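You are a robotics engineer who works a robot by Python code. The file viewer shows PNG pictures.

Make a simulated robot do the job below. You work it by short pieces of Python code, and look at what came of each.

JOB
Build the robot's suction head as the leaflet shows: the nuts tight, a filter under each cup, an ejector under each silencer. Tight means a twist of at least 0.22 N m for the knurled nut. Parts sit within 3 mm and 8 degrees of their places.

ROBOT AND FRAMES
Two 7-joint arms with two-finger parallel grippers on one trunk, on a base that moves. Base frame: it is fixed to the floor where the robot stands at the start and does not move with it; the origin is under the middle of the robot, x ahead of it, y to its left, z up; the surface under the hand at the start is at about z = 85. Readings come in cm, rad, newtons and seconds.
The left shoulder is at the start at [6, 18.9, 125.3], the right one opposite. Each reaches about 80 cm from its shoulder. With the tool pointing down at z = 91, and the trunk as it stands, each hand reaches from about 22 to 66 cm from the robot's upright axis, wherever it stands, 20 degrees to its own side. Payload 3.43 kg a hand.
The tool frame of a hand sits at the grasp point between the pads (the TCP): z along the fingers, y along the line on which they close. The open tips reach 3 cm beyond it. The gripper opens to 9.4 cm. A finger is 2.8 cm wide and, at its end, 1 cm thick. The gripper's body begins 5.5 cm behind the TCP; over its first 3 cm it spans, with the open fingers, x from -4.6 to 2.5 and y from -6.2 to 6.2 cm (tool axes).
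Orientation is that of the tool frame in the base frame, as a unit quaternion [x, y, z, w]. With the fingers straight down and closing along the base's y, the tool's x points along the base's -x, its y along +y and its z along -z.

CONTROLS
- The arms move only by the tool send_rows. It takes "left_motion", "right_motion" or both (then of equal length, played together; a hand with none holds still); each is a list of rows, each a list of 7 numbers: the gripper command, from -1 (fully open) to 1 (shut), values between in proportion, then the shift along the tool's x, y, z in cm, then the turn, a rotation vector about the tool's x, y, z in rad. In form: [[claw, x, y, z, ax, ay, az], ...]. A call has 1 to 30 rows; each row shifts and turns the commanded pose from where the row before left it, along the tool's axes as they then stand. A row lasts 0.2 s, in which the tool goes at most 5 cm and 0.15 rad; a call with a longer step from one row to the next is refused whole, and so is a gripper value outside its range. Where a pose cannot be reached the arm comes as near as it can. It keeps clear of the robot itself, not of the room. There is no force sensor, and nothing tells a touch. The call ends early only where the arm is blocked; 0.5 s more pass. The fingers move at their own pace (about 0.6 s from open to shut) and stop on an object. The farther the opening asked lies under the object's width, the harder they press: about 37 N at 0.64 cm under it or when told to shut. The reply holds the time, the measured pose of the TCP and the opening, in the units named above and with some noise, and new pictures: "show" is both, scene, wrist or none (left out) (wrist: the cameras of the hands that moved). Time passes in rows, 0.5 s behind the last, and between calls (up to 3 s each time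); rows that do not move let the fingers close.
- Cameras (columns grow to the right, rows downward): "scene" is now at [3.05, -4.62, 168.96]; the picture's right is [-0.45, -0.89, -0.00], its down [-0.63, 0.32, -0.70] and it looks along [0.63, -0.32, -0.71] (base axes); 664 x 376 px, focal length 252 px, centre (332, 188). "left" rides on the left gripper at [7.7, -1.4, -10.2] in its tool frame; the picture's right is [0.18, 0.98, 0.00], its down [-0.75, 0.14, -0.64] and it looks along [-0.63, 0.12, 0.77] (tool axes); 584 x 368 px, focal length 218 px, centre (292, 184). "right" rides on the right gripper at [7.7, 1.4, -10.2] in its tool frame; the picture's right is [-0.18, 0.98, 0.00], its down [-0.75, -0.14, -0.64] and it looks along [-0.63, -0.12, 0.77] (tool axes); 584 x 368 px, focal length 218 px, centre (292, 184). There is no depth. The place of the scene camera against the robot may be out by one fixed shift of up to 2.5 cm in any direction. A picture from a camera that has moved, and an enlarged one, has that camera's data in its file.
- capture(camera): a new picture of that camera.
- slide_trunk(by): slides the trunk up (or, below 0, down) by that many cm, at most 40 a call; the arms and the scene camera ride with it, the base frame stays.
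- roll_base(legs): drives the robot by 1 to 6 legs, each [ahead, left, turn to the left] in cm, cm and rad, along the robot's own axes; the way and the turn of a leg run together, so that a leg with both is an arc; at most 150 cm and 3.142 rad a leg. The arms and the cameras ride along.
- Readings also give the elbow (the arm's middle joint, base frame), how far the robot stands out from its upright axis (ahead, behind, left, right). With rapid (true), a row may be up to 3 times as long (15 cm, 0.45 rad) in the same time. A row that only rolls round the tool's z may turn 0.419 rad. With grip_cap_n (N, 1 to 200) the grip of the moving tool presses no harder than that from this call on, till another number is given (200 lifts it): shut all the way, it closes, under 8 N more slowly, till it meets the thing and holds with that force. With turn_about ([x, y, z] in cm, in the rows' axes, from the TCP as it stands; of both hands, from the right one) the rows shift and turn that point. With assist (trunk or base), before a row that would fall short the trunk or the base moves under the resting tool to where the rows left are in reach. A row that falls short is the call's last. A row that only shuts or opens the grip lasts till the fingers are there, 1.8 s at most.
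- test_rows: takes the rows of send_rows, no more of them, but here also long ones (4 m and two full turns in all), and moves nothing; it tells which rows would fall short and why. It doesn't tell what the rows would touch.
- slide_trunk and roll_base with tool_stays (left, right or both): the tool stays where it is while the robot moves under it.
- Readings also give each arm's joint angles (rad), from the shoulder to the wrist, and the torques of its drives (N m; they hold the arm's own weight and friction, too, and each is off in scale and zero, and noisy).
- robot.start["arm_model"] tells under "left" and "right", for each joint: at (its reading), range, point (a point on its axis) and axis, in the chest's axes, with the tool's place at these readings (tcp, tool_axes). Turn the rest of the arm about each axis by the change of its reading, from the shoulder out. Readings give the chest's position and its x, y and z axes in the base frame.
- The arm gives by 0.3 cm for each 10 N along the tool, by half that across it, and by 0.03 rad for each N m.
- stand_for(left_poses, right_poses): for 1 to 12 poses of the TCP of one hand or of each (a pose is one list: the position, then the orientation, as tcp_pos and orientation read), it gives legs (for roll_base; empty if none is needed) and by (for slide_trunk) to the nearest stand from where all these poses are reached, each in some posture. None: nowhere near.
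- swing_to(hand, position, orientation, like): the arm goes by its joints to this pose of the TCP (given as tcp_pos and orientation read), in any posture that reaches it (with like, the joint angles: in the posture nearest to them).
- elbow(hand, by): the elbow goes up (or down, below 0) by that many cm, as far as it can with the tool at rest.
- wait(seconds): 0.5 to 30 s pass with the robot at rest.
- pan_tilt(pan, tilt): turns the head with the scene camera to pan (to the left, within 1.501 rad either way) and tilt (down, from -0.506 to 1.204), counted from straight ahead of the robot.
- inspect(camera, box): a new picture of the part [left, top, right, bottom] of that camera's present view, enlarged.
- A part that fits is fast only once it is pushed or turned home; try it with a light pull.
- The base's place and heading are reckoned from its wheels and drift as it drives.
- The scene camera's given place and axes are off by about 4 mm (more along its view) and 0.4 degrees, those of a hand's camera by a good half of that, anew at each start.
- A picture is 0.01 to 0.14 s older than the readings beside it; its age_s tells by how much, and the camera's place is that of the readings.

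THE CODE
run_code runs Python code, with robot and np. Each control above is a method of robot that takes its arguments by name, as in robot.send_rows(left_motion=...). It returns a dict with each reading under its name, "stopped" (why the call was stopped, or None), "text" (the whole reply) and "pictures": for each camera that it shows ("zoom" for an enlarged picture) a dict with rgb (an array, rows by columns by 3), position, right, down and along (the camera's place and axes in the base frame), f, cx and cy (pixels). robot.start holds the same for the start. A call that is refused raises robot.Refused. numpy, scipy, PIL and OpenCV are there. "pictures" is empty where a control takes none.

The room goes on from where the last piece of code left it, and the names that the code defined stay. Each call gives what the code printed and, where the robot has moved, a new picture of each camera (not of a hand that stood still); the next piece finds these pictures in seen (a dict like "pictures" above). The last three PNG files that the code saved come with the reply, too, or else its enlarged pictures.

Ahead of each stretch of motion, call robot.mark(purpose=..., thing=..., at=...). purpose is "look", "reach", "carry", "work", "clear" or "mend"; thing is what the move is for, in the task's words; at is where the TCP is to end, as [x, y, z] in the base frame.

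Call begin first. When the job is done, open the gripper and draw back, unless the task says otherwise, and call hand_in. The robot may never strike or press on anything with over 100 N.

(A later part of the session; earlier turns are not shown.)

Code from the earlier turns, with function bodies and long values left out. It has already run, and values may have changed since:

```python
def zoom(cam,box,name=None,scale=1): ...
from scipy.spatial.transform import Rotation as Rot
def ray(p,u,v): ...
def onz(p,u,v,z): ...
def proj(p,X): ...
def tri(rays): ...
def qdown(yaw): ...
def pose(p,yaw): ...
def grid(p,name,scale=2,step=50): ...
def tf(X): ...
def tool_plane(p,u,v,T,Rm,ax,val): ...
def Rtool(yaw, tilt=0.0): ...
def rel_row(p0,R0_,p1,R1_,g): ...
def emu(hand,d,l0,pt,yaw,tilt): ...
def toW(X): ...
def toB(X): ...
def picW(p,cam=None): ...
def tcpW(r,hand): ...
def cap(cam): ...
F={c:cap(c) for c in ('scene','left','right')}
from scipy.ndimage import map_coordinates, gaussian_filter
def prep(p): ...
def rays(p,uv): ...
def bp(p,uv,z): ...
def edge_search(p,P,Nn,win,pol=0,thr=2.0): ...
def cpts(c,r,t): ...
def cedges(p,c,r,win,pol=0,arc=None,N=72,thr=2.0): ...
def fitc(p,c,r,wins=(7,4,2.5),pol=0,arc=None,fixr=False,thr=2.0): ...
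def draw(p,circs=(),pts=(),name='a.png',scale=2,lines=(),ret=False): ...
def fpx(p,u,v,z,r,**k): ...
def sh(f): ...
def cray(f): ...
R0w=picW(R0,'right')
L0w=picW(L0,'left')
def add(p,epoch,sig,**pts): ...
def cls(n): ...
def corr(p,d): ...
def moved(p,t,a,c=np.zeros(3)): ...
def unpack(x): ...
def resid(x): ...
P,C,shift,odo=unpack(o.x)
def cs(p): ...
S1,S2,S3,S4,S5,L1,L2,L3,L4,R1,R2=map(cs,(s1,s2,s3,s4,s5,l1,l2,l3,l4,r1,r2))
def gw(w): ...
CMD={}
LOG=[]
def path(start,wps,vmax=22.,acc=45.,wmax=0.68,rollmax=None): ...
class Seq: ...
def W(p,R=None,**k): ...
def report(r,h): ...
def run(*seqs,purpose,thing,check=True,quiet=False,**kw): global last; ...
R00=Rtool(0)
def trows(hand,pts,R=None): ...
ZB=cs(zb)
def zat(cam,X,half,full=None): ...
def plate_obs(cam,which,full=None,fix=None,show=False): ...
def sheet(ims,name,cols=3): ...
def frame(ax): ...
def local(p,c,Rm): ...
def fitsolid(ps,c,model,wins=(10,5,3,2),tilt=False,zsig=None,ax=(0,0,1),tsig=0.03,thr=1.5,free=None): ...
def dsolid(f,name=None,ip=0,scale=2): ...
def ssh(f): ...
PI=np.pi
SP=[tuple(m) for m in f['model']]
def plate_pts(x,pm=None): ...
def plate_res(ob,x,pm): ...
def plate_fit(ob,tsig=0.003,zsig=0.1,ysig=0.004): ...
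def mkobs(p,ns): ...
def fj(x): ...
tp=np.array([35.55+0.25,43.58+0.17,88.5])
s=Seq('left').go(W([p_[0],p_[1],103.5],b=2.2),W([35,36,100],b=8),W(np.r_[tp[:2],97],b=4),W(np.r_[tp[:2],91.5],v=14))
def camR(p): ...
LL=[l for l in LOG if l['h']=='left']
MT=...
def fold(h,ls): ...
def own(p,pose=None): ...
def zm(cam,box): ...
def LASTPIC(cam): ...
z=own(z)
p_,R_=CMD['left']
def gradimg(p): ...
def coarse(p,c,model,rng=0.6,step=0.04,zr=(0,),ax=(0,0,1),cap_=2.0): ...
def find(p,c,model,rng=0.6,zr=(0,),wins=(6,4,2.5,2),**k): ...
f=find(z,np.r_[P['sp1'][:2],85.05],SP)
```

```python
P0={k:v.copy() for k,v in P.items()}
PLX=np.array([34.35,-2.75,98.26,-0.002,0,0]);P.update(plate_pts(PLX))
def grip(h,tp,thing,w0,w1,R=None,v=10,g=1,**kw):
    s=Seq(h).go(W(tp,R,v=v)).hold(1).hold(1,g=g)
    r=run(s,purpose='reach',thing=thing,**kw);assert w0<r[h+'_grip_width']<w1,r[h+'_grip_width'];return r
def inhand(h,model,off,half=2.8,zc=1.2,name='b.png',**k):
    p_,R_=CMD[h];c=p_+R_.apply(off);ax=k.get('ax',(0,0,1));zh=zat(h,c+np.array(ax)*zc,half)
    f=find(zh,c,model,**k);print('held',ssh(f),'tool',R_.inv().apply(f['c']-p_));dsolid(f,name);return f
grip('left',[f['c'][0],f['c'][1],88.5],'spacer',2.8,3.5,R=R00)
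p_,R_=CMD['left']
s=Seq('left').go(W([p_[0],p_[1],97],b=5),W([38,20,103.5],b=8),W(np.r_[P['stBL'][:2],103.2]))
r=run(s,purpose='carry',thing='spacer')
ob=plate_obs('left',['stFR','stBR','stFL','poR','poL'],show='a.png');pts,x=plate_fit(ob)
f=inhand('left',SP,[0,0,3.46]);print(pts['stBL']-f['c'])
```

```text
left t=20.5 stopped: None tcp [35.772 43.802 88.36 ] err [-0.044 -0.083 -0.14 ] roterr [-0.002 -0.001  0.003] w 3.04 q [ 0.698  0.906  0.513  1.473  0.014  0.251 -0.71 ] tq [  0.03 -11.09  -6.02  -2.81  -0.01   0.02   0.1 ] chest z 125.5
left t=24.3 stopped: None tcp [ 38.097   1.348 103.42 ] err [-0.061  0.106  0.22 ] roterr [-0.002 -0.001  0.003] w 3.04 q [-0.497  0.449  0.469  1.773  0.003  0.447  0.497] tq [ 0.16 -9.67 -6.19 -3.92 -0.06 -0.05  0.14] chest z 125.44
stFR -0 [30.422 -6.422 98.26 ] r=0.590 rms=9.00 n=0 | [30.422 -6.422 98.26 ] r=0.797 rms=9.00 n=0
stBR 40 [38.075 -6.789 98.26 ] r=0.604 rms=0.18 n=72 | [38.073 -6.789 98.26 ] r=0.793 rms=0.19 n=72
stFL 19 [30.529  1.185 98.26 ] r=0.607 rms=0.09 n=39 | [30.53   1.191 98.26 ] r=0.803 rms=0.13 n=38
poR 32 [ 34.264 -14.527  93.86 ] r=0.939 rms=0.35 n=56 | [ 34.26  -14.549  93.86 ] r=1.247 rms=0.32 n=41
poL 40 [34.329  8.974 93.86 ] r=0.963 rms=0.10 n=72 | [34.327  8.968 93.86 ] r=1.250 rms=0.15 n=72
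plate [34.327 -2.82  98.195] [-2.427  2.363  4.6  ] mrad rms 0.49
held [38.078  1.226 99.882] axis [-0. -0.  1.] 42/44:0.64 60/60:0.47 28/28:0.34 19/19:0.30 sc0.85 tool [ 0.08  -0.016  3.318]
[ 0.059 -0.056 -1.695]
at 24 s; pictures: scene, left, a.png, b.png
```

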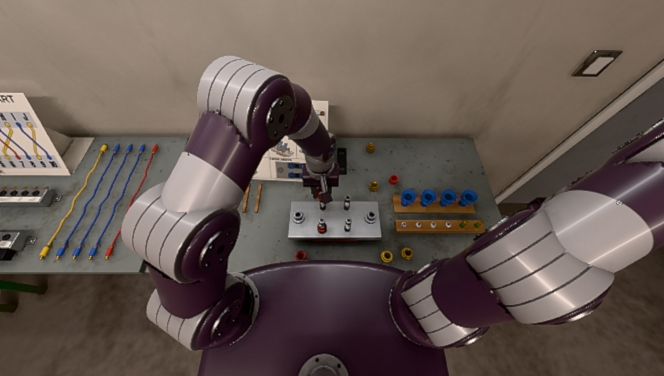

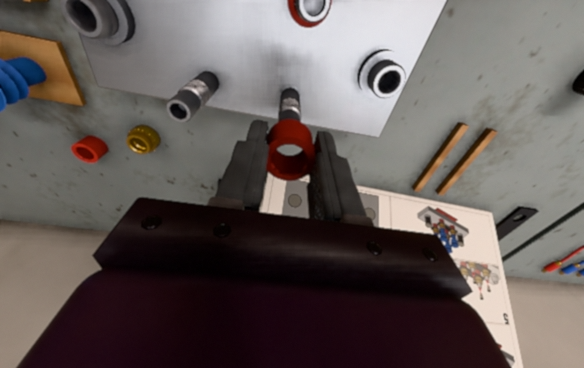

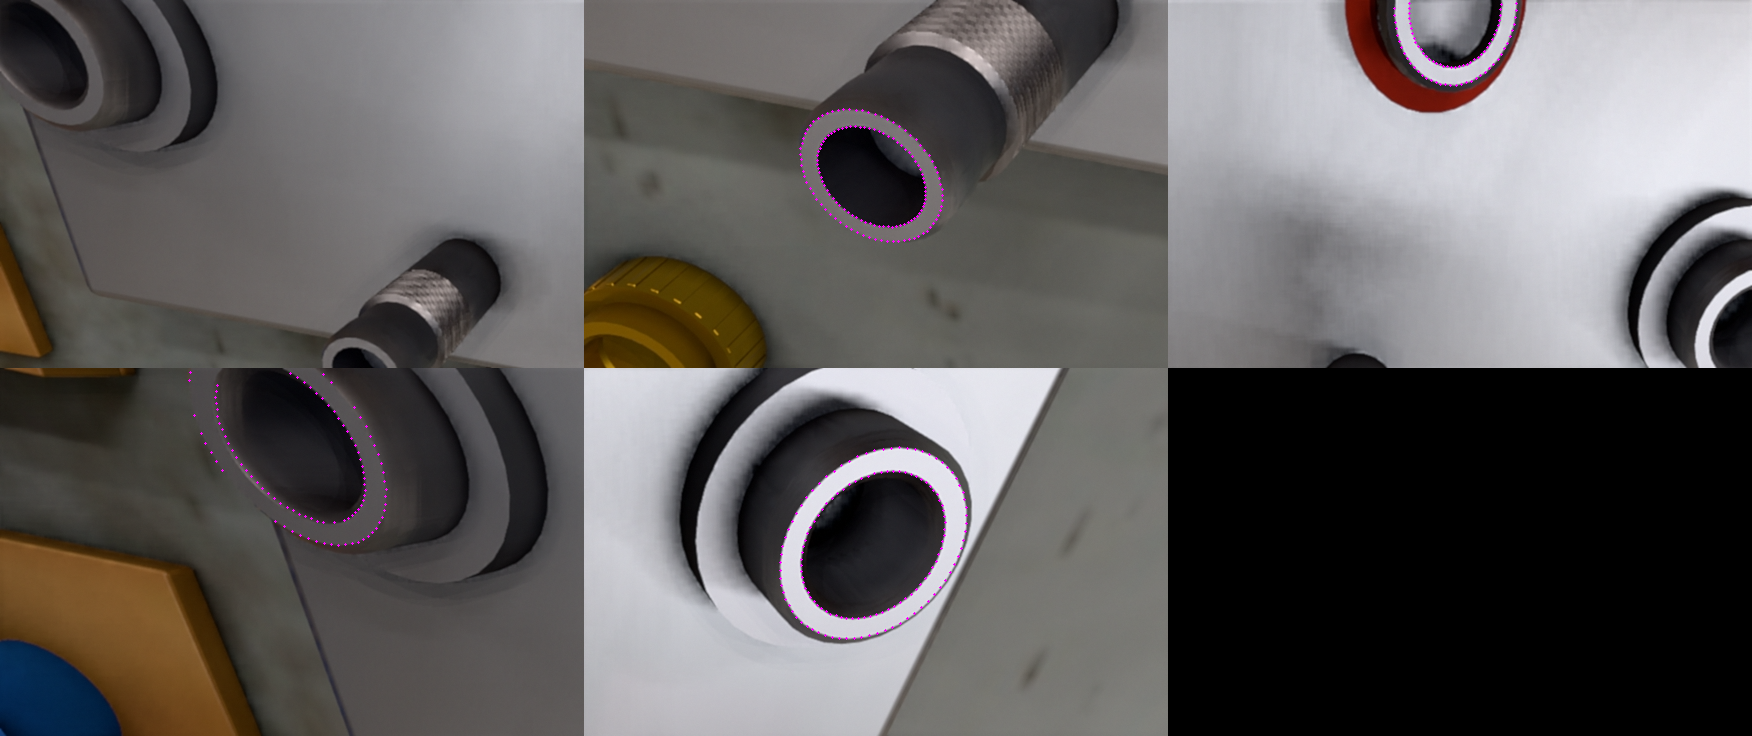

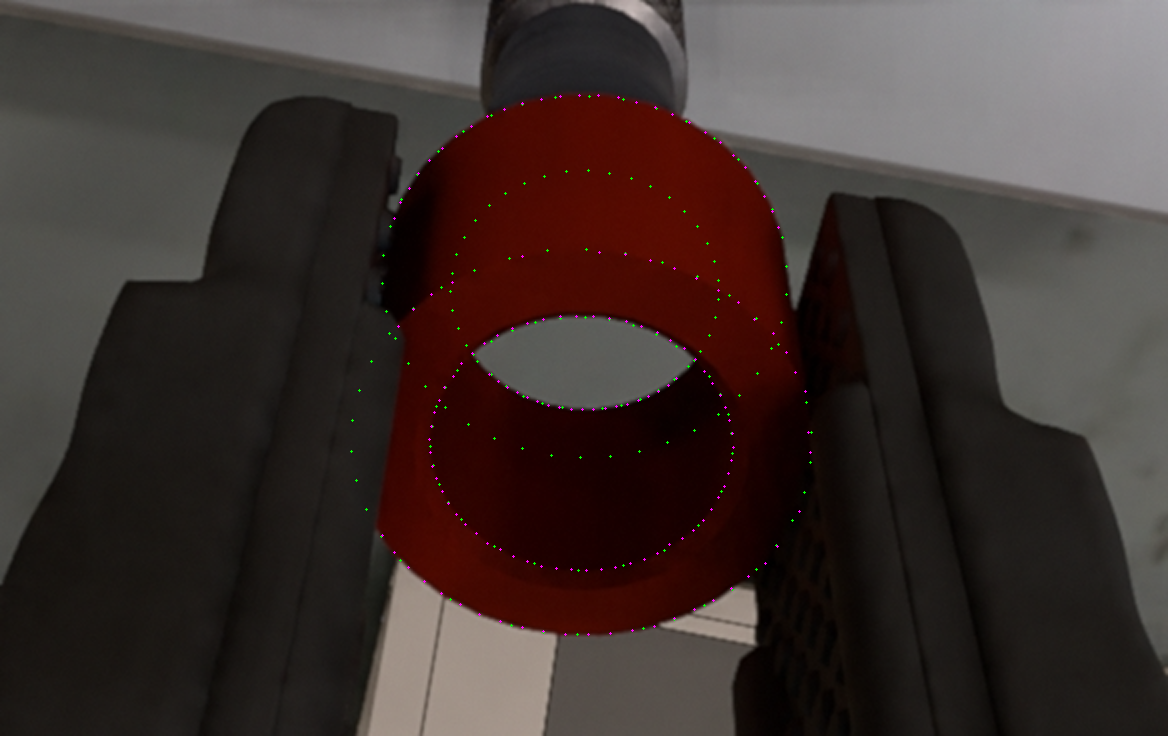

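```python
def insert(h,d,gap,depth,thing,v1=5,v2=9,slow=1.0,**kw):
    p_,R_=CMD[h];b=p_+[d[0],d[1],0]
    wp=[W(b-[0,0,max(gap-0.7,0.2)],b=0.3,v=6)]
    if depth>gap+slow+0.5: wp+=[W(b-[0,0,gap+slow],v=v1,b=0.2),W(b-[0,0,depth],v=v2)]
    else: wp+=[W(b-[0,0,depth],v=v1)]
    return run(Seq(h).go(*wp),purpose='carry',thing=thing,**kw)
d=pts['stBL']-f['c']
r=insert('left',d,1.55,9.02,'spacer')
p_,R_=CMD['left'];zh=zat('left',p_+R_.apply([0,0,2.0]),3.0)
f=fitsolid(zh,p_+R_.apply([0.05,0,3.4]),[SP[0],SP[2]]);print(ssh(f),R_.inv().apply(f['c']-p_));dsolid(f,'b.png')
for yaw in [-1.0,-1.3,-1.57]:
    Ry=Rtool(yaw);s=Seq('left').go(W([p_[0],p_[1],103.3],b=2.2),W([27,8.3,102],Rtool(yaw*0.8),b=4),W([23.0,8.3,97],Ry,b=3),W([23,8.3,91.5],v=14));print(yaw,s.test())
```

```text
left t=26.2 stopped: None tcp [38.231  1.161 94.2  ] err [ 0.014 -0.026  0.02 ] roterr [ 0.001 -0.002  0.003] w 3.04 q [-0.501  0.677  0.55   1.646  0.002  0.265  0.503] tq [ -0.16 -10.89  -5.81  -2.46   0.03  -0.07   0.13] chest z 125.43
[38.14   1.172 90.851] axis [0. 0. 1.] 29/34:0.55 28/28:0.27 [ 0.077 -0.015  3.329]
-1.0 (14, "left hand would fall short: row 11, 12, 13 (row 11: the arm would meet the robot's body; short by 1.9 cm and 0.052 rad; another posture of the arm reaches the last pose; with assist the robot looks for a place from which the rows are in reach)")
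-1.3 (16, 'every row is in reach')
-1.57 (18, 'every row is in reach')
at 26 s; pictures: scene, left, b.png
```

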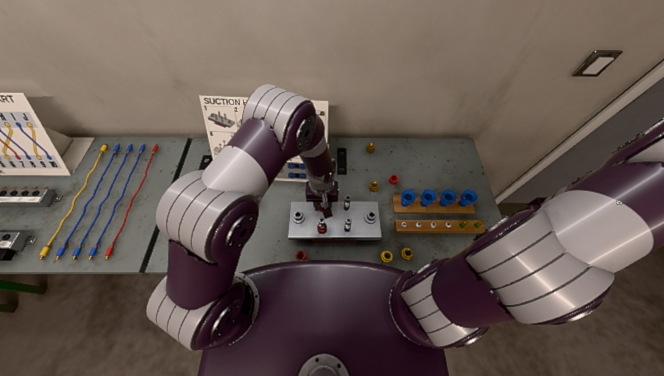

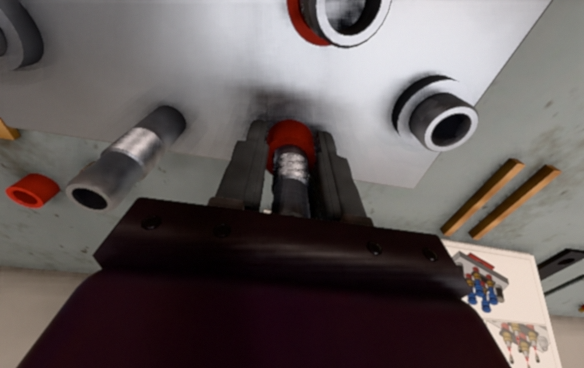

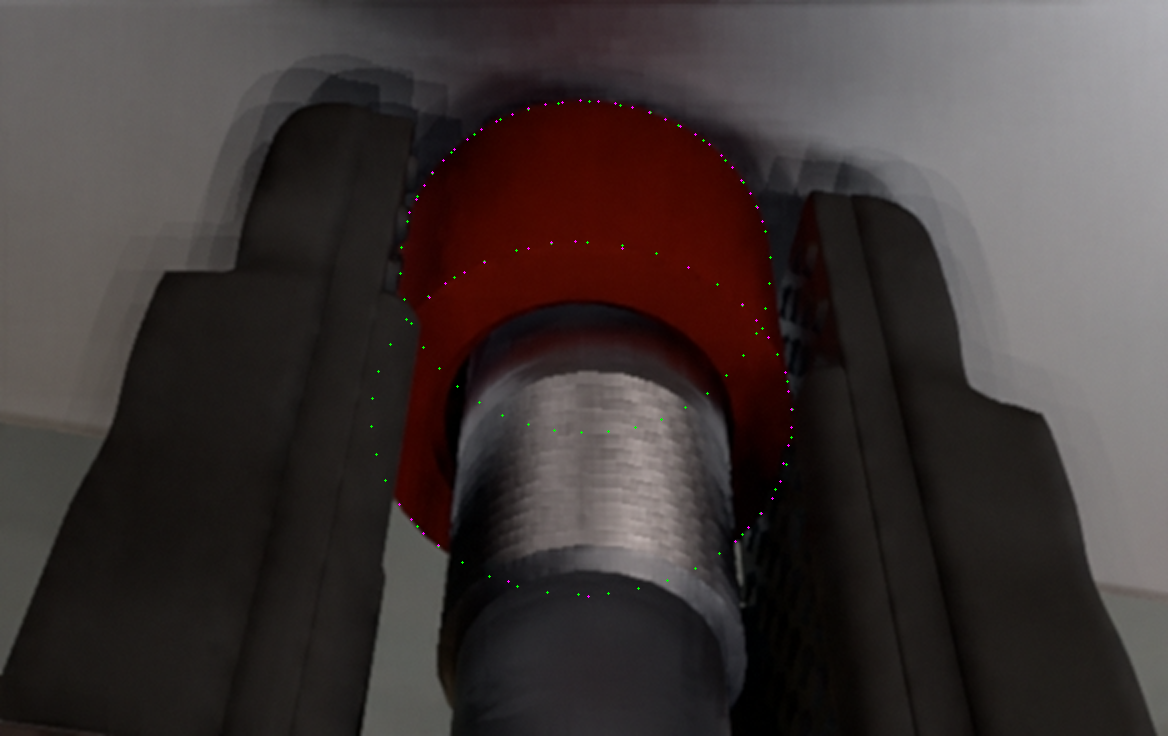

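```python
run(Seq('left').hold(1,g=gw(5.0)),purpose='clear',thing='spacer',quiet=True)
p_,R_=CMD['left'];Ry=Rtool(-1.4)
s=Seq('left').go(W([p_[0],p_[1],103.3],b=2.2),W([27,8.3,102.5],Rtool(-1.15),b=4),W([23.05,8.28,97],Ry,b=3),W([23.05,8.28,91.5],v=14))
r=run(s,purpose='reach',thing='spacer')
z=zat('left',[23.05,8.28,86.3],2.8);f=find(z,[23.05,8.28,85.03],SP);print(ssh(f));dsolid(f,'b.png')
```

```text
left t=30.3 stopped: None tcp [22.998  8.283 91.5  ] err [-0.052  0.003  0.   ] roterr [-0.001 -0.002  0.007] w 5.04 q [-0.557  0.473  0.927  2.004  0.    -0.265 -0.838] tq [ 0.46 -7.42 -3.71  1.1  -0.06 -0.13  0.13] chest z 125.65
[23.107  8.256 85.089] axis [ 0. -0.  1.] 58/59:0.36 60/60:0.28 28/28:0.21 11/19:1.00 sc0.97
at 30 s; pictures: scene, left, b.png
```

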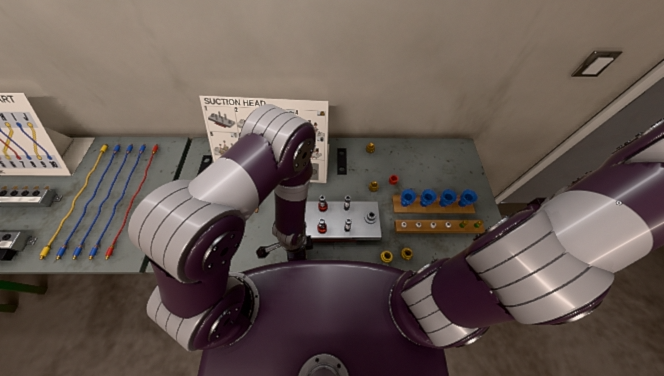

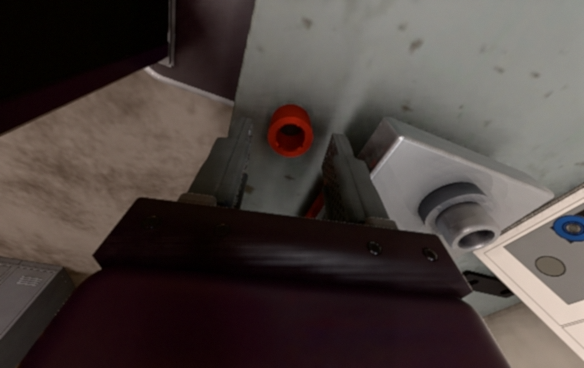

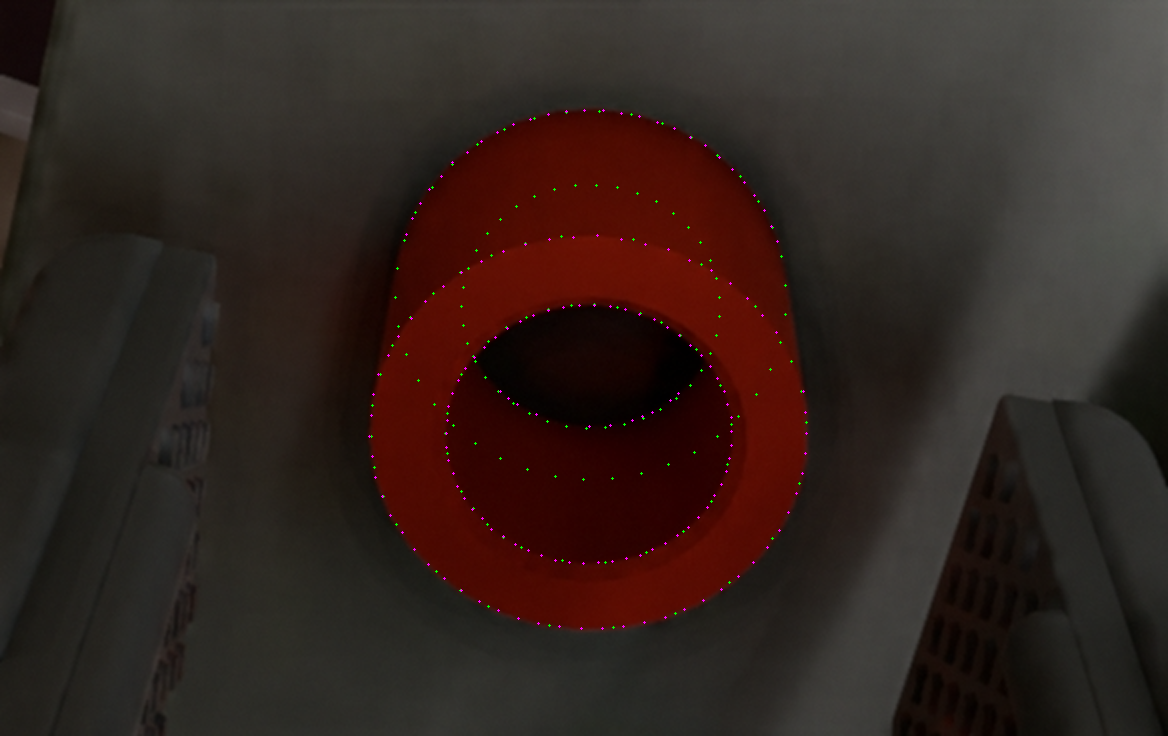

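```python
grip('left',[f['c'][0],f['c'][1],88.5],'spacer',2.8,3.5)
p_,R_=CMD['left']
s=Seq('left').go(W([p_[0]+0.3,p_[1],98],b=4),W([27,3,103.8],b=4),W(np.r_[P['stFR'][:2],103.2]))
r=run(s,purpose='carry',thing='spacer')
ob=plate_obs('left',['stBR','stFL','poR'],show='a.png');pts,x=plate_fit(ob)
f=inhand('left',SP,[0,0,3.46]);print(pts['stFR']-f['c'])
```

```text
left t=32.2 stopped: None tcp [22.994  8.318 88.53 ] err [-0.113  0.062  0.03 ] roterr [ 0.001 -0.004  0.002] w 3.05 q [-0.559  0.581  0.958  1.904  0.005 -0.305 -0.843] tq [ 0.23 -7.55 -3.74  1.09 -0.01 -0.01  0.1 ] chest z 125.65
left t=34.5 stopped: None tcp [ 30.592  -6.566 103.24 ] err [0.05  0.177 0.04 ] roterr [ 0.001 -0.004  0.002] w 3.05 q [-0.805  0.393  0.522  1.794 -0.005  0.429 -0.588] tq [-0.08 -9.3  -6.07 -3.67  0.06 -0.12  0.06] chest z 125.29
stBR 40 [38.124 -6.727 98.26 ] r=0.600 rms=0.17 n=72 | [38.12  -6.726 98.26 ] r=0.794 rms=0.16 n=72
stFL 18 [30.579  1.254 98.26 ] r=0.607 rms=0.18 n=39 | [30.585  1.253 98.26 ] r=0.799 rms=0.14 n=39
poR 22 [ 34.268 -14.434  93.86 ] r=0.962 rms=0.41 n=36 | [ 34.312 -14.489  93.86 ] r=1.244 rms=0.42 n=29
plate [34.364 -2.752 98.273] [-0.769  8.247 10.467] mrad rms 0.56
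held [30.524 -6.715 99.849] axis [0. 0. 1.] 48/49:0.44 59/60:0.45 28/28:0.40 17/19:0.39 sc0.90 tool [ 0.03  -0.013  3.351]
[ 0.037 -0.034 -1.569]
at 34 s; pictures: scene, left, a.png, b.png
```

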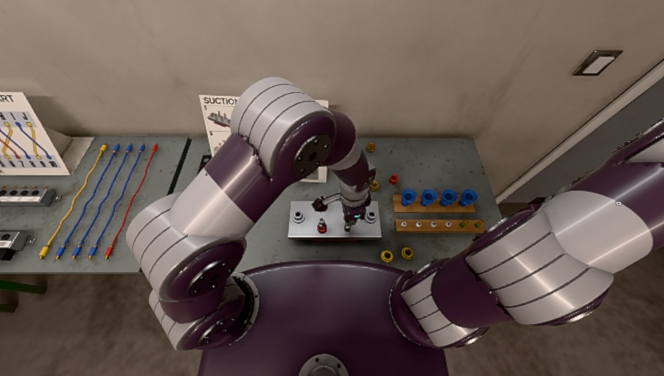

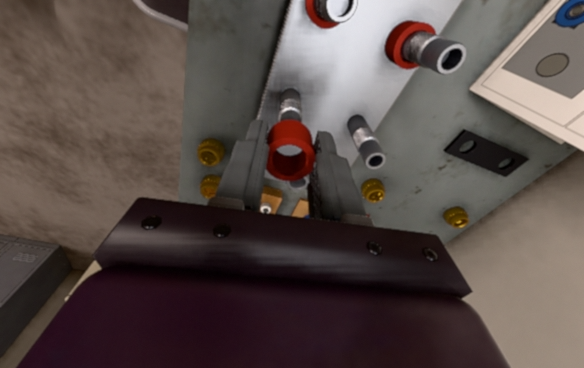

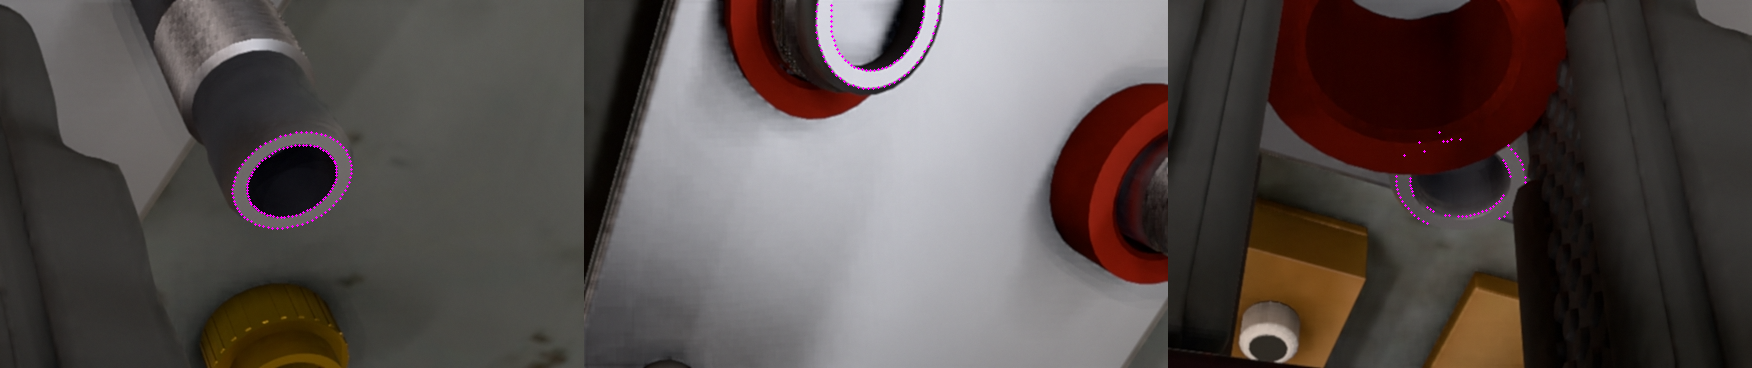

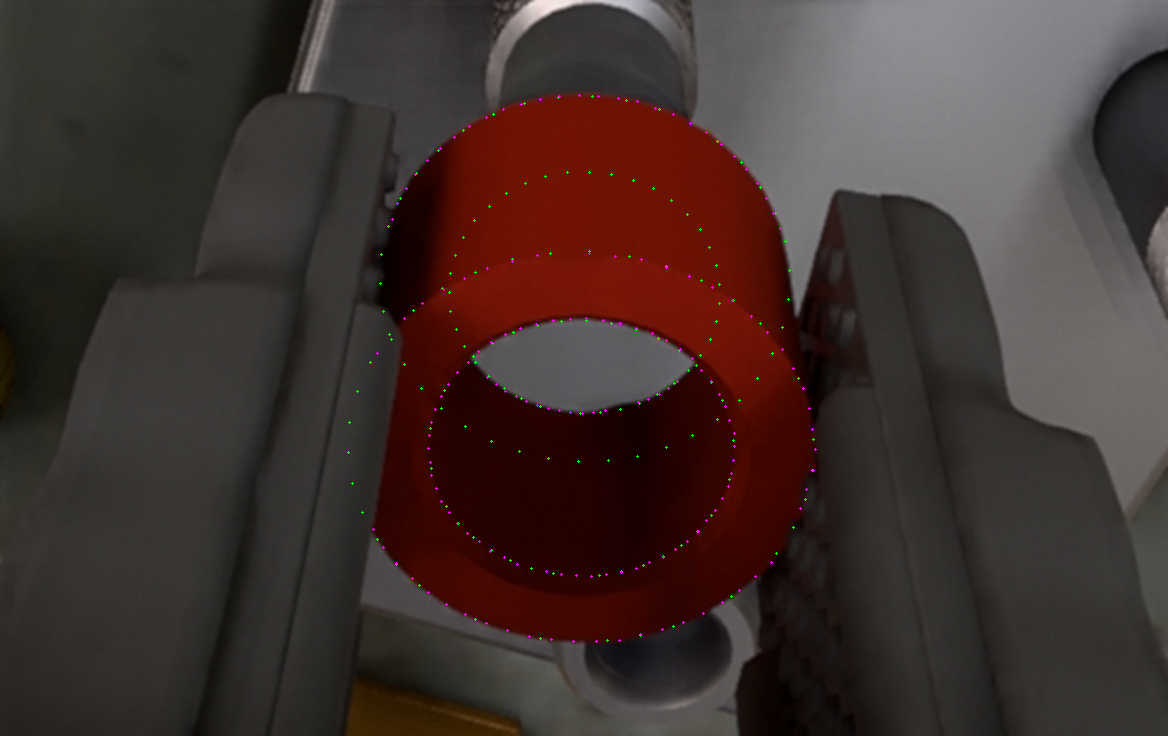

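```python
zb2=zat('left',[60.8,-5.6,85.5],8);grid(zb2,'a.png')
zleaf=zm('left',[440,0,584,190])
d=pts['stFR']-f['c']
r=insert('left',d,1.55,9.0,'spacer')
p_,R_=CMD['left'];zh=zat('left',p_+R_.apply([0,0,2.0]),3.0)
f=fitsolid(zh,p_+R_.apply([0.05,0,3.4]),[SP[0],SP[2]]);print(ssh(f),R_.inv().apply(f['c']-p_));dsolid(f,'b.png')
```

```text
left t=36.4 stopped: None tcp [30.58  -6.721 94.2  ] err [0.001 0.056 0.   ] roterr [ 0.001 -0.004  0.002] w 3.05 q [-0.808  0.627  0.607  1.662 -0.009  0.243 -0.583] tq [ 0.08 -9.92 -5.94 -3.1  -0.11  0.02  0.12] chest z 125.29
[30.554 -6.738 90.875] axis [ 0. -0.  1.] 39/44:0.49 28/28:0.30 [ 0.042 -0.018  3.325]
at 36 s; pictures: scene, left, a.png, b.png
```

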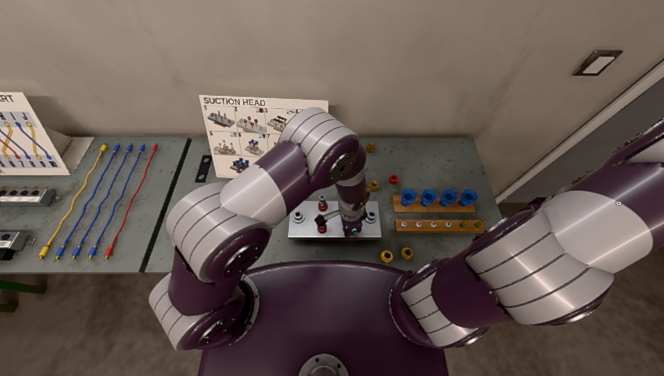

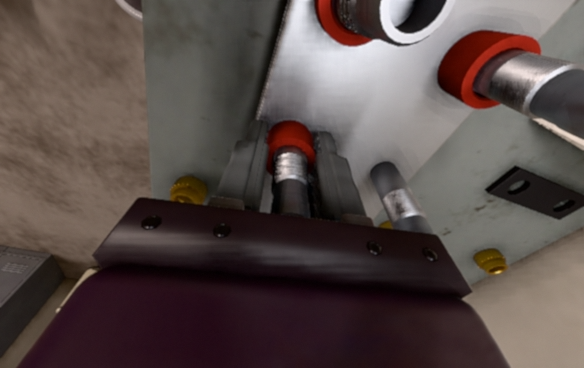

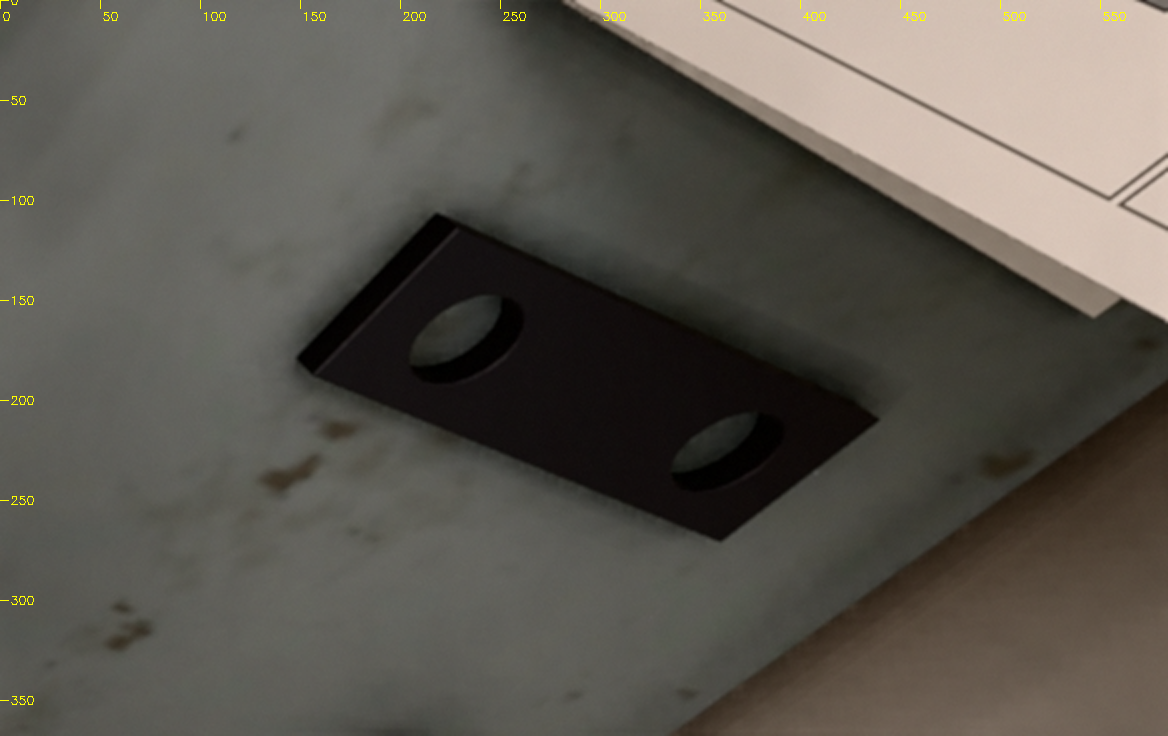

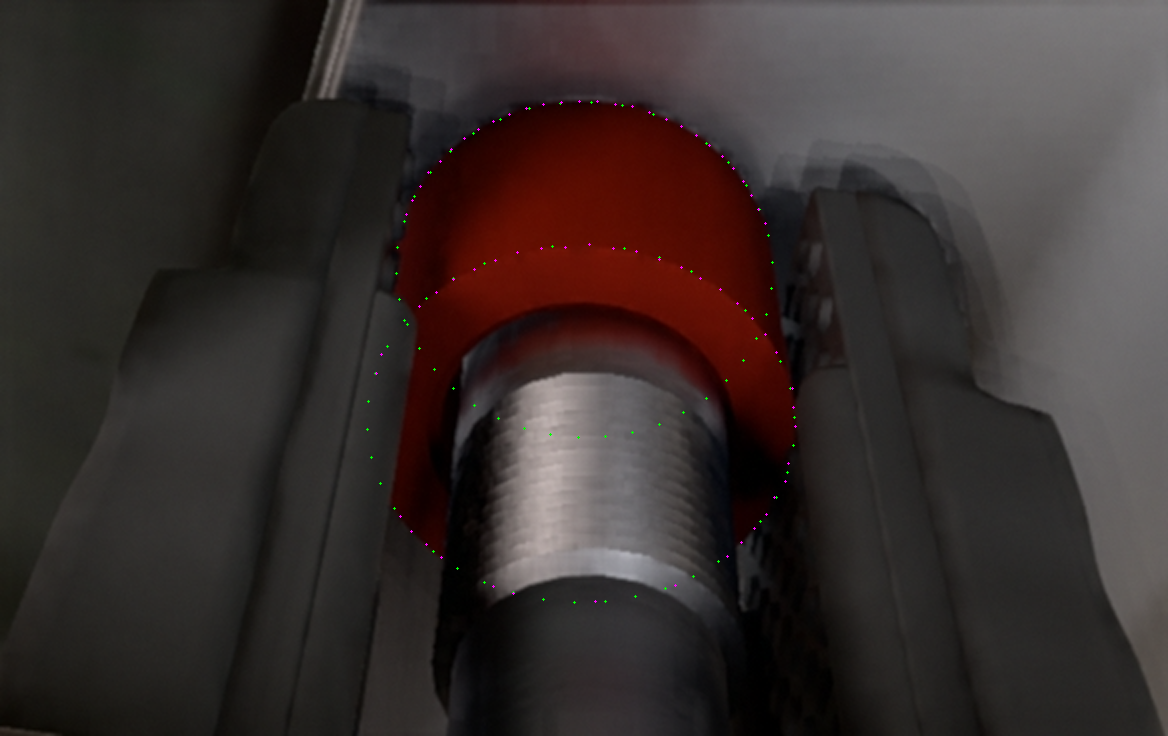

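```python
for n,uv,z_ in [('FLtop',(229,114),85.65),('FLbot',(218.5,107),85.05),('FRtop',(157,187),85.65),('FRbot',(148.5,179.5),85.05),('BLtop',(439,210),85.65),('BRtop',(360,270.5),85.65),('h1',(233,169.5),85.65),('h2',(363.5,226),85.65),('leafback',(548,158),85.05)]:
    print(n,onz(zb2,*uv,z_))
SH=np.array([0.2,0.2,-0.05])
for n,uv,z_ in [('b1FL',(209,251.5),85.7),('b1FR',(268,251.5),85.7),('b1BL',(260,89.5),85.7),('h1',(248,219.5),85.7),('h2',(279,117.5),85.7),('leafBL',(344,226),85.2)]:
    print(n,onz(ZB,*uv,z_)+SH)
for n,uv,z_ in [('b2FL',(74.5,232),85.7),('b2FR',(132,232),85.7),('b2BL',(75,76.5),85.7),('b2BR',(129.5,77),85.7),('leafBR',(8,288),85.2),('leafback',(25.5,54),85.1)]:
    print(n,onz(S5,*uv,z_)+SH)
sc=cs(cap('scene'));zl=cs(zm('scene',[190,80,350,190]));grid(zl,'a.png');grid(zleaf,'b.png')
```

```text
FLtop [55.314 -4.019 85.65 ]
FLbot [55.236 -4.029 85.05 ]
FRtop [55.239 -7.742 85.65 ]
FRbot [55.175 -7.748 85.05 ]
BLtop [67.965 -4.257 85.65 ]
BRtop [67.883 -7.963 85.65 ]
h1 [57.619 -5.916 85.65 ]
h2 [65.622 -6.061 85.65 ]
leafback [70.556 -0.841 85.05 ]
b1FL [51.39  49.821 85.65 ]
b1FR [51.402 46.169 85.65 ]
b1BL [63.987 49.79  85.65 ]
h1 [53.759 48.003 85.65 ]
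h2 [61.701 47.982 85.65 ]
leafBL [53.61  42.135 85.15 ]
b2FL [55.282 -3.978 85.65 ]
b2FR [55.296 -7.667 85.65 ]
b2BL [67.936 -4.204 85.65 ]
b2BR [67.914 -7.926 85.65 ]
leafBR [51.382  0.262 85.15 ]
leafback [70.383 -0.826 85.05 ]
at 36 s; pictures: a.png, b.png
```

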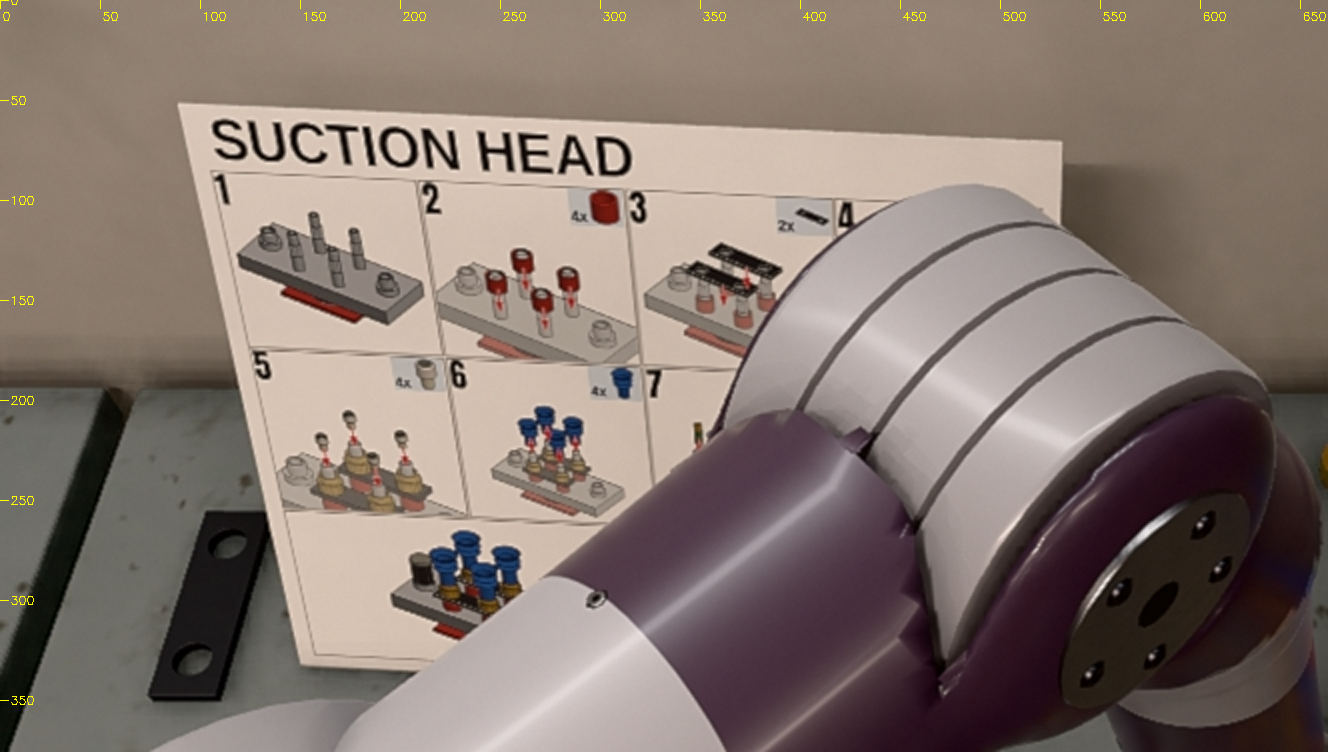

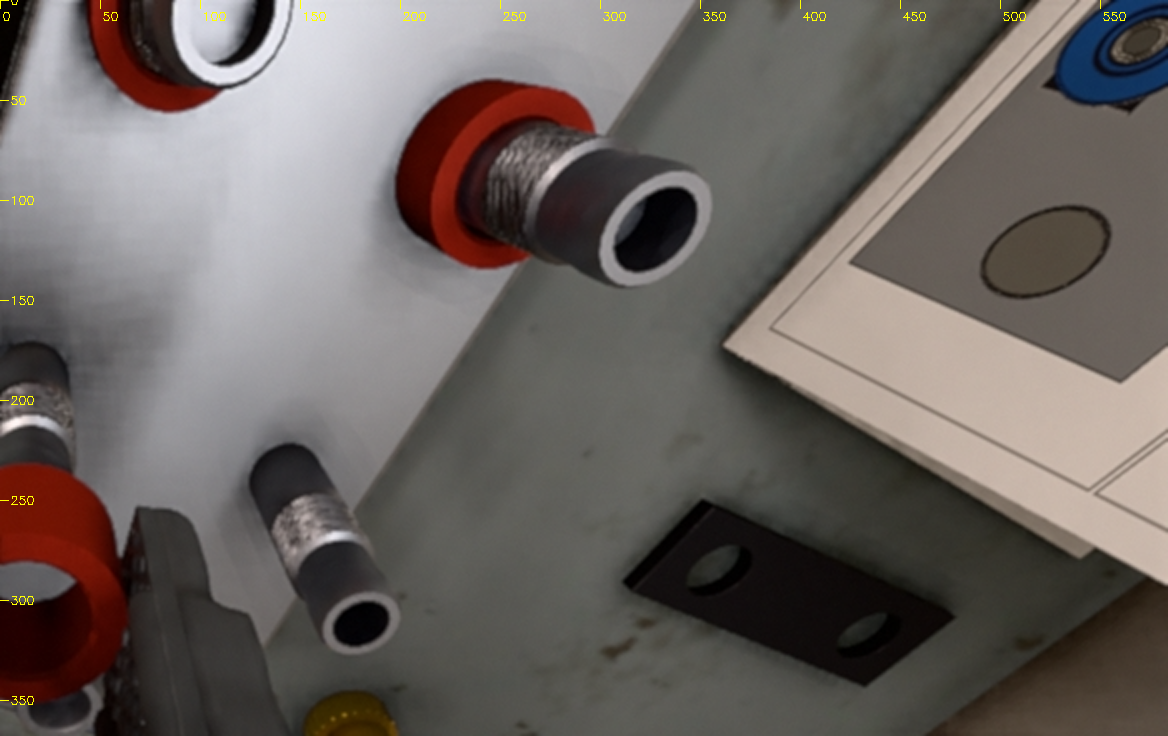

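```python
B1=np.array([57.73,47.99,85.65]);B2=np.array([61.62,-5.99,85.65])
def bar_grasp(B,yaw,tilt,back=0.0,zt=85.05):
    R=Rtool(yaw,tilt);tip=np.array([B[0]-back*np.cos(yaw),B[1]-back*np.sin(yaw),zt+0.05+1.4*np.sin(tilt)])
    return tip-R.apply([0,0,3.0]),R
for tilt in [0.08,0.1,0.12,0.15,0.18]:
    tp,Rb=bar_grasp(B1,0,tilt,0.0);p_,R_=CMD['left']
    s=Seq('left').go(W([p_[0],p_[1],103.3],b=2.2),W([48,44,102],Rtool(-0.1,tilt),b=9),W(tp+[-1.2,0,5],Rb)).go(W(tp))
    print(tilt,tp,s.test())
```

```text
0.08 [57.49  47.99  88.202] (24, 'left hand would fall short: row 23 (row 23: joint 6 at its end (1 is at the shoulder); short by 2.0 cm and 0.0 rad; no clear posture reaches the last pose from here; it does with the base 10.0 cm ahead and 0.0 to the left; it does with the tool turned by [0.035, -0.524, 0.035] rad about the base axes; with assist the robot looks for a place from which the rows are in reach)')
0.1 [57.43  47.99  88.225] (24, 'left hand would fall short: row 23 (row 23: joint 6 at its end (1 is at the shoulder); short by 0.5 cm and 0.0 rad; the last pose is in reach with the trunk moved by -5.0 cm; with assist the robot looks for a place from which the rows are in reach)')
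0.12 [57.371 47.99  88.246] (24, 'every row is in reach')
0.15 [57.282 47.99  88.276] (24, 'every row is in reach')
0.18 [57.193 47.99  88.302] (24, 'every row is in reach')
at 36 s; pictures: scene
```

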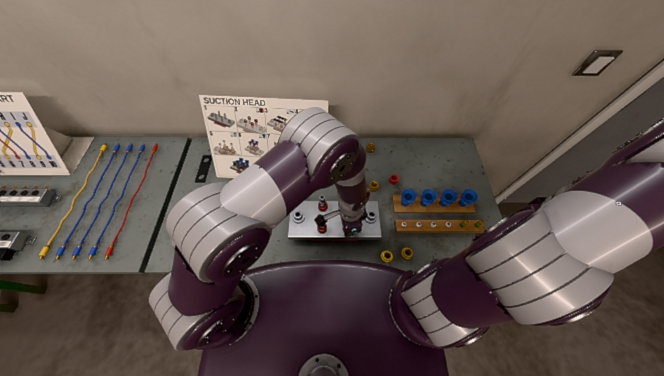

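```python
run(Seq('left').hold(1,g=gw(5.4)),purpose='clear',thing='spacer',quiet=True)
tpB1,RB1=bar_grasp(B1,0,0.14,0.3);p_,R_=CMD['left']
s=Seq('left').go(W([p_[0],p_[1],103.3],b=2.2),W([48,45,102],Rtool(-0.1,0.14),b=9),W(tpB1+[-0.9,0,4],RB1))
r=run(s,purpose='reach',thing='tie bar')
rs=[tcpW(l['r'],'right') for l in LOG]
Tm=np.mean([a for a,b in rs],0);Rm_=Rot.concatenate([b for a,b in rs]).mean();print(Tm,np.std([a for a,b in rs],0),CMD['right'][0],(Rm_*CMD['right'][1].inv()).as_rotvec())
CMD['right']=(Tm,Rm_)
cr=cap('right')
MT['right']=dict(R=Rot.concatenate([Rm_.inv()*camR(cr),Rm_.inv()*camR(F['right']),tcpW(robot.start,'right')[1].inv()*camR(R0w)]).mean(),p=np.array([7.7,1.35,-10.15]))
tp=P0['sp4']+[0.2,0.2,0]
s=Seq('right').go(W([46,-30,102],R00,g=gw(5.4),b=8),W(np.r_[tp[:2],97],b=4),W(np.r_[tp[:2],91.5],v=14))
r=run(s,purpose='reach',thing='spacer')
zr=zm('right',[205,95,385,208]);grid(zr,'a.png')
z=zat('right',np.r_[tp[:2],86.3],2.8);f=find(z,np.r_[tp[:2],85.03],SP);print(ssh(f));dsolid(f,'b.png')
```

```text
left t=41.9 stopped: None tcp [56.119 48.051 92.19 ] err [ 0.008  0.061 -0.076] roterr [-0.004 -0.     0.002] w 5.34 q [ 0.555  1.372  0.136  0.703  0.11   0.815 -0.625] tq [  0.   -14.26  -8.16  -6.89   0.01  -0.14   0.14] chest z 125.29
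[ 23.784 -49.843 107.691] [0.053 0.091 0.031] [ 23.87 -49.88 107.69] [-0. -0.  0.]
right t=45.6 stopped: None tcp [ 52.036 -25.148  91.82 ] err [-0.122  0.199  0.32 ] roterr [ 0.001 -0.002 -0.001] w 5.4 q [ 0.141  0.922  0.529  1.122  0.002  0.565 -0.141] tq [  0.5  -15.1   -9.28  -3.41   0.02  -0.01  -0.03] chest z 125.26
[ 52.1   -25.52   84.928] axis [ 0. -0.  1.] 59/60:0.35 60/60:0.22 28/28:0.17 10/19:1.07 sc0.97
at 46 s; pictures: scene, right, left, a.png, b.png
```

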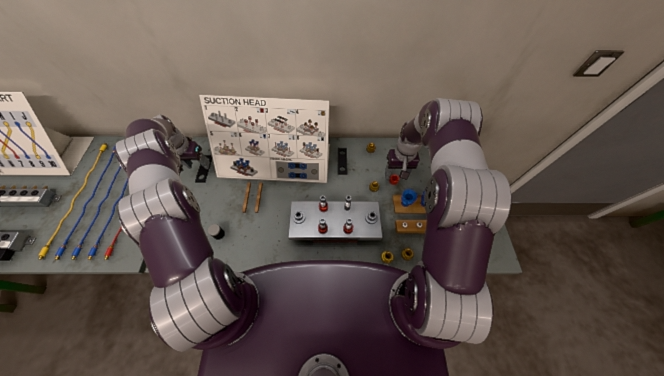

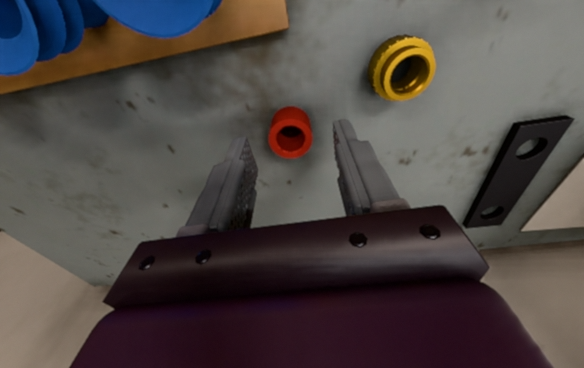

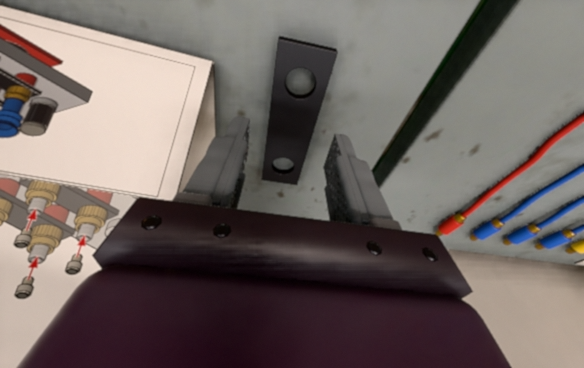

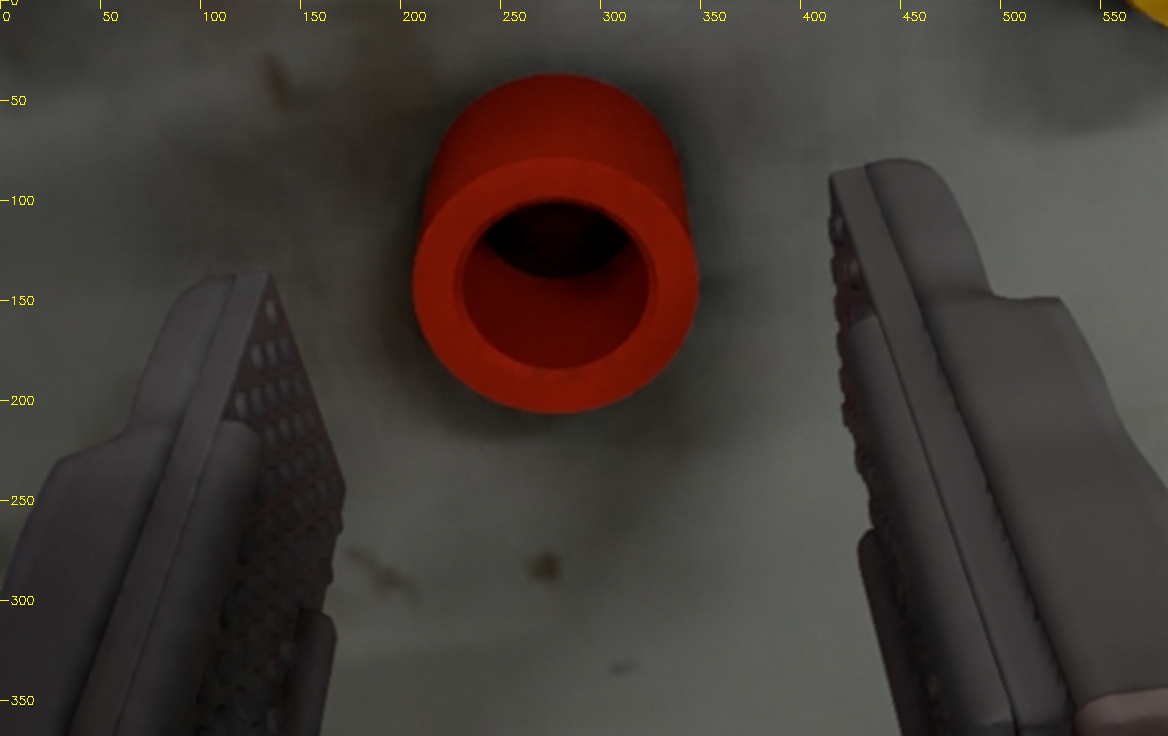

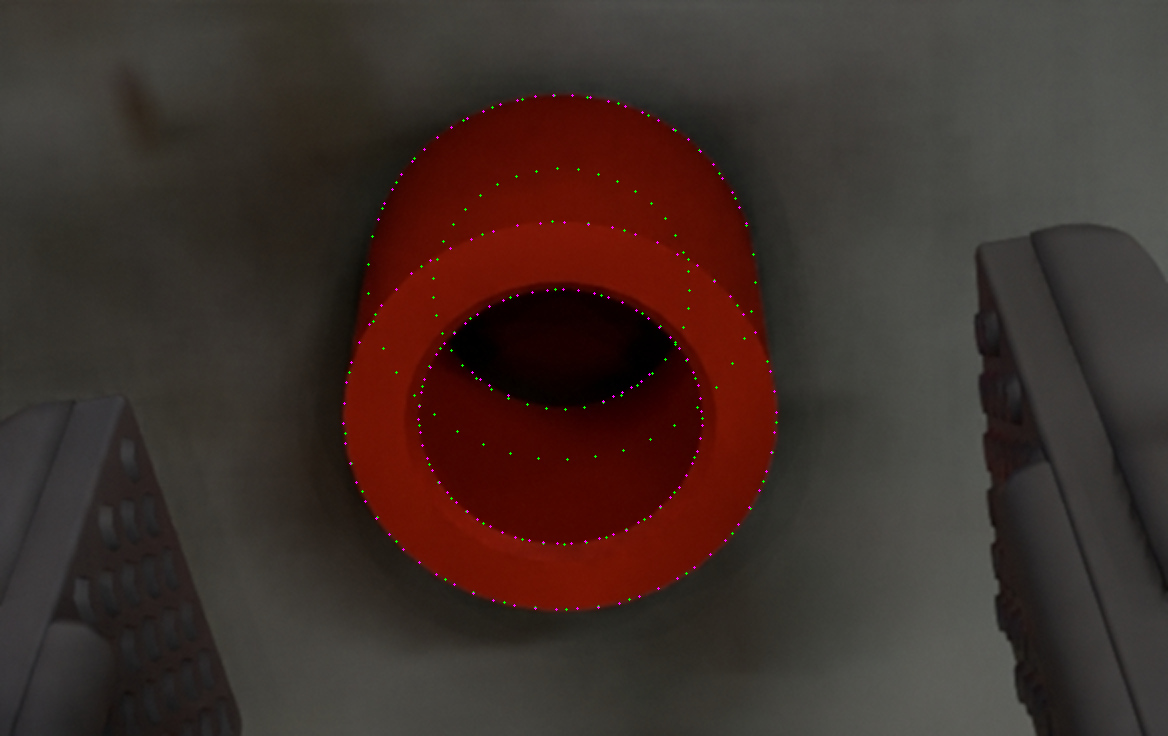

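```python
p_,R_=CMD['right']
c=[tool_plane(z,*uv,p_,R_.as_matrix(),2,3.0) for uv in [(62,197.5),(488.5,122.5),(121,362)]];print(c)
l=LOG[-1];print(l['cmd'][1].inv().apply(l['pic']['position']-l['cmd'][0]),l['tcp'][1].inv().apply(l['pic']['position']-l['tcp'][0]))
print(((l['tcp'][1].inv()*camR(l['pic']))*MT['right']['R'].inv()).as_rotvec(),((l['cmd'][1].inv()*camR(l['pic']))*MT['right']['R'].inv()).as_rotvec())
q=cap('right');print(l['cmd'][1].inv().apply(q['position']-l['cmd'][0]))
```

```text
[array([ 1.482, -2.888,  3.   ]), array([1.487, 2.829, 3.   ]), array([-1.309, -2.879,  3.   ])]
[  7.624   1.425 -10.34 ] [  7.484   1.229 -10.033]
[ 0.003 -0.001  0.001] [ 0.002 -0.003  0.001]
[  7.624   1.425 -10.34 ]
at 46 s; pictures: none, as the robot has not moved
```

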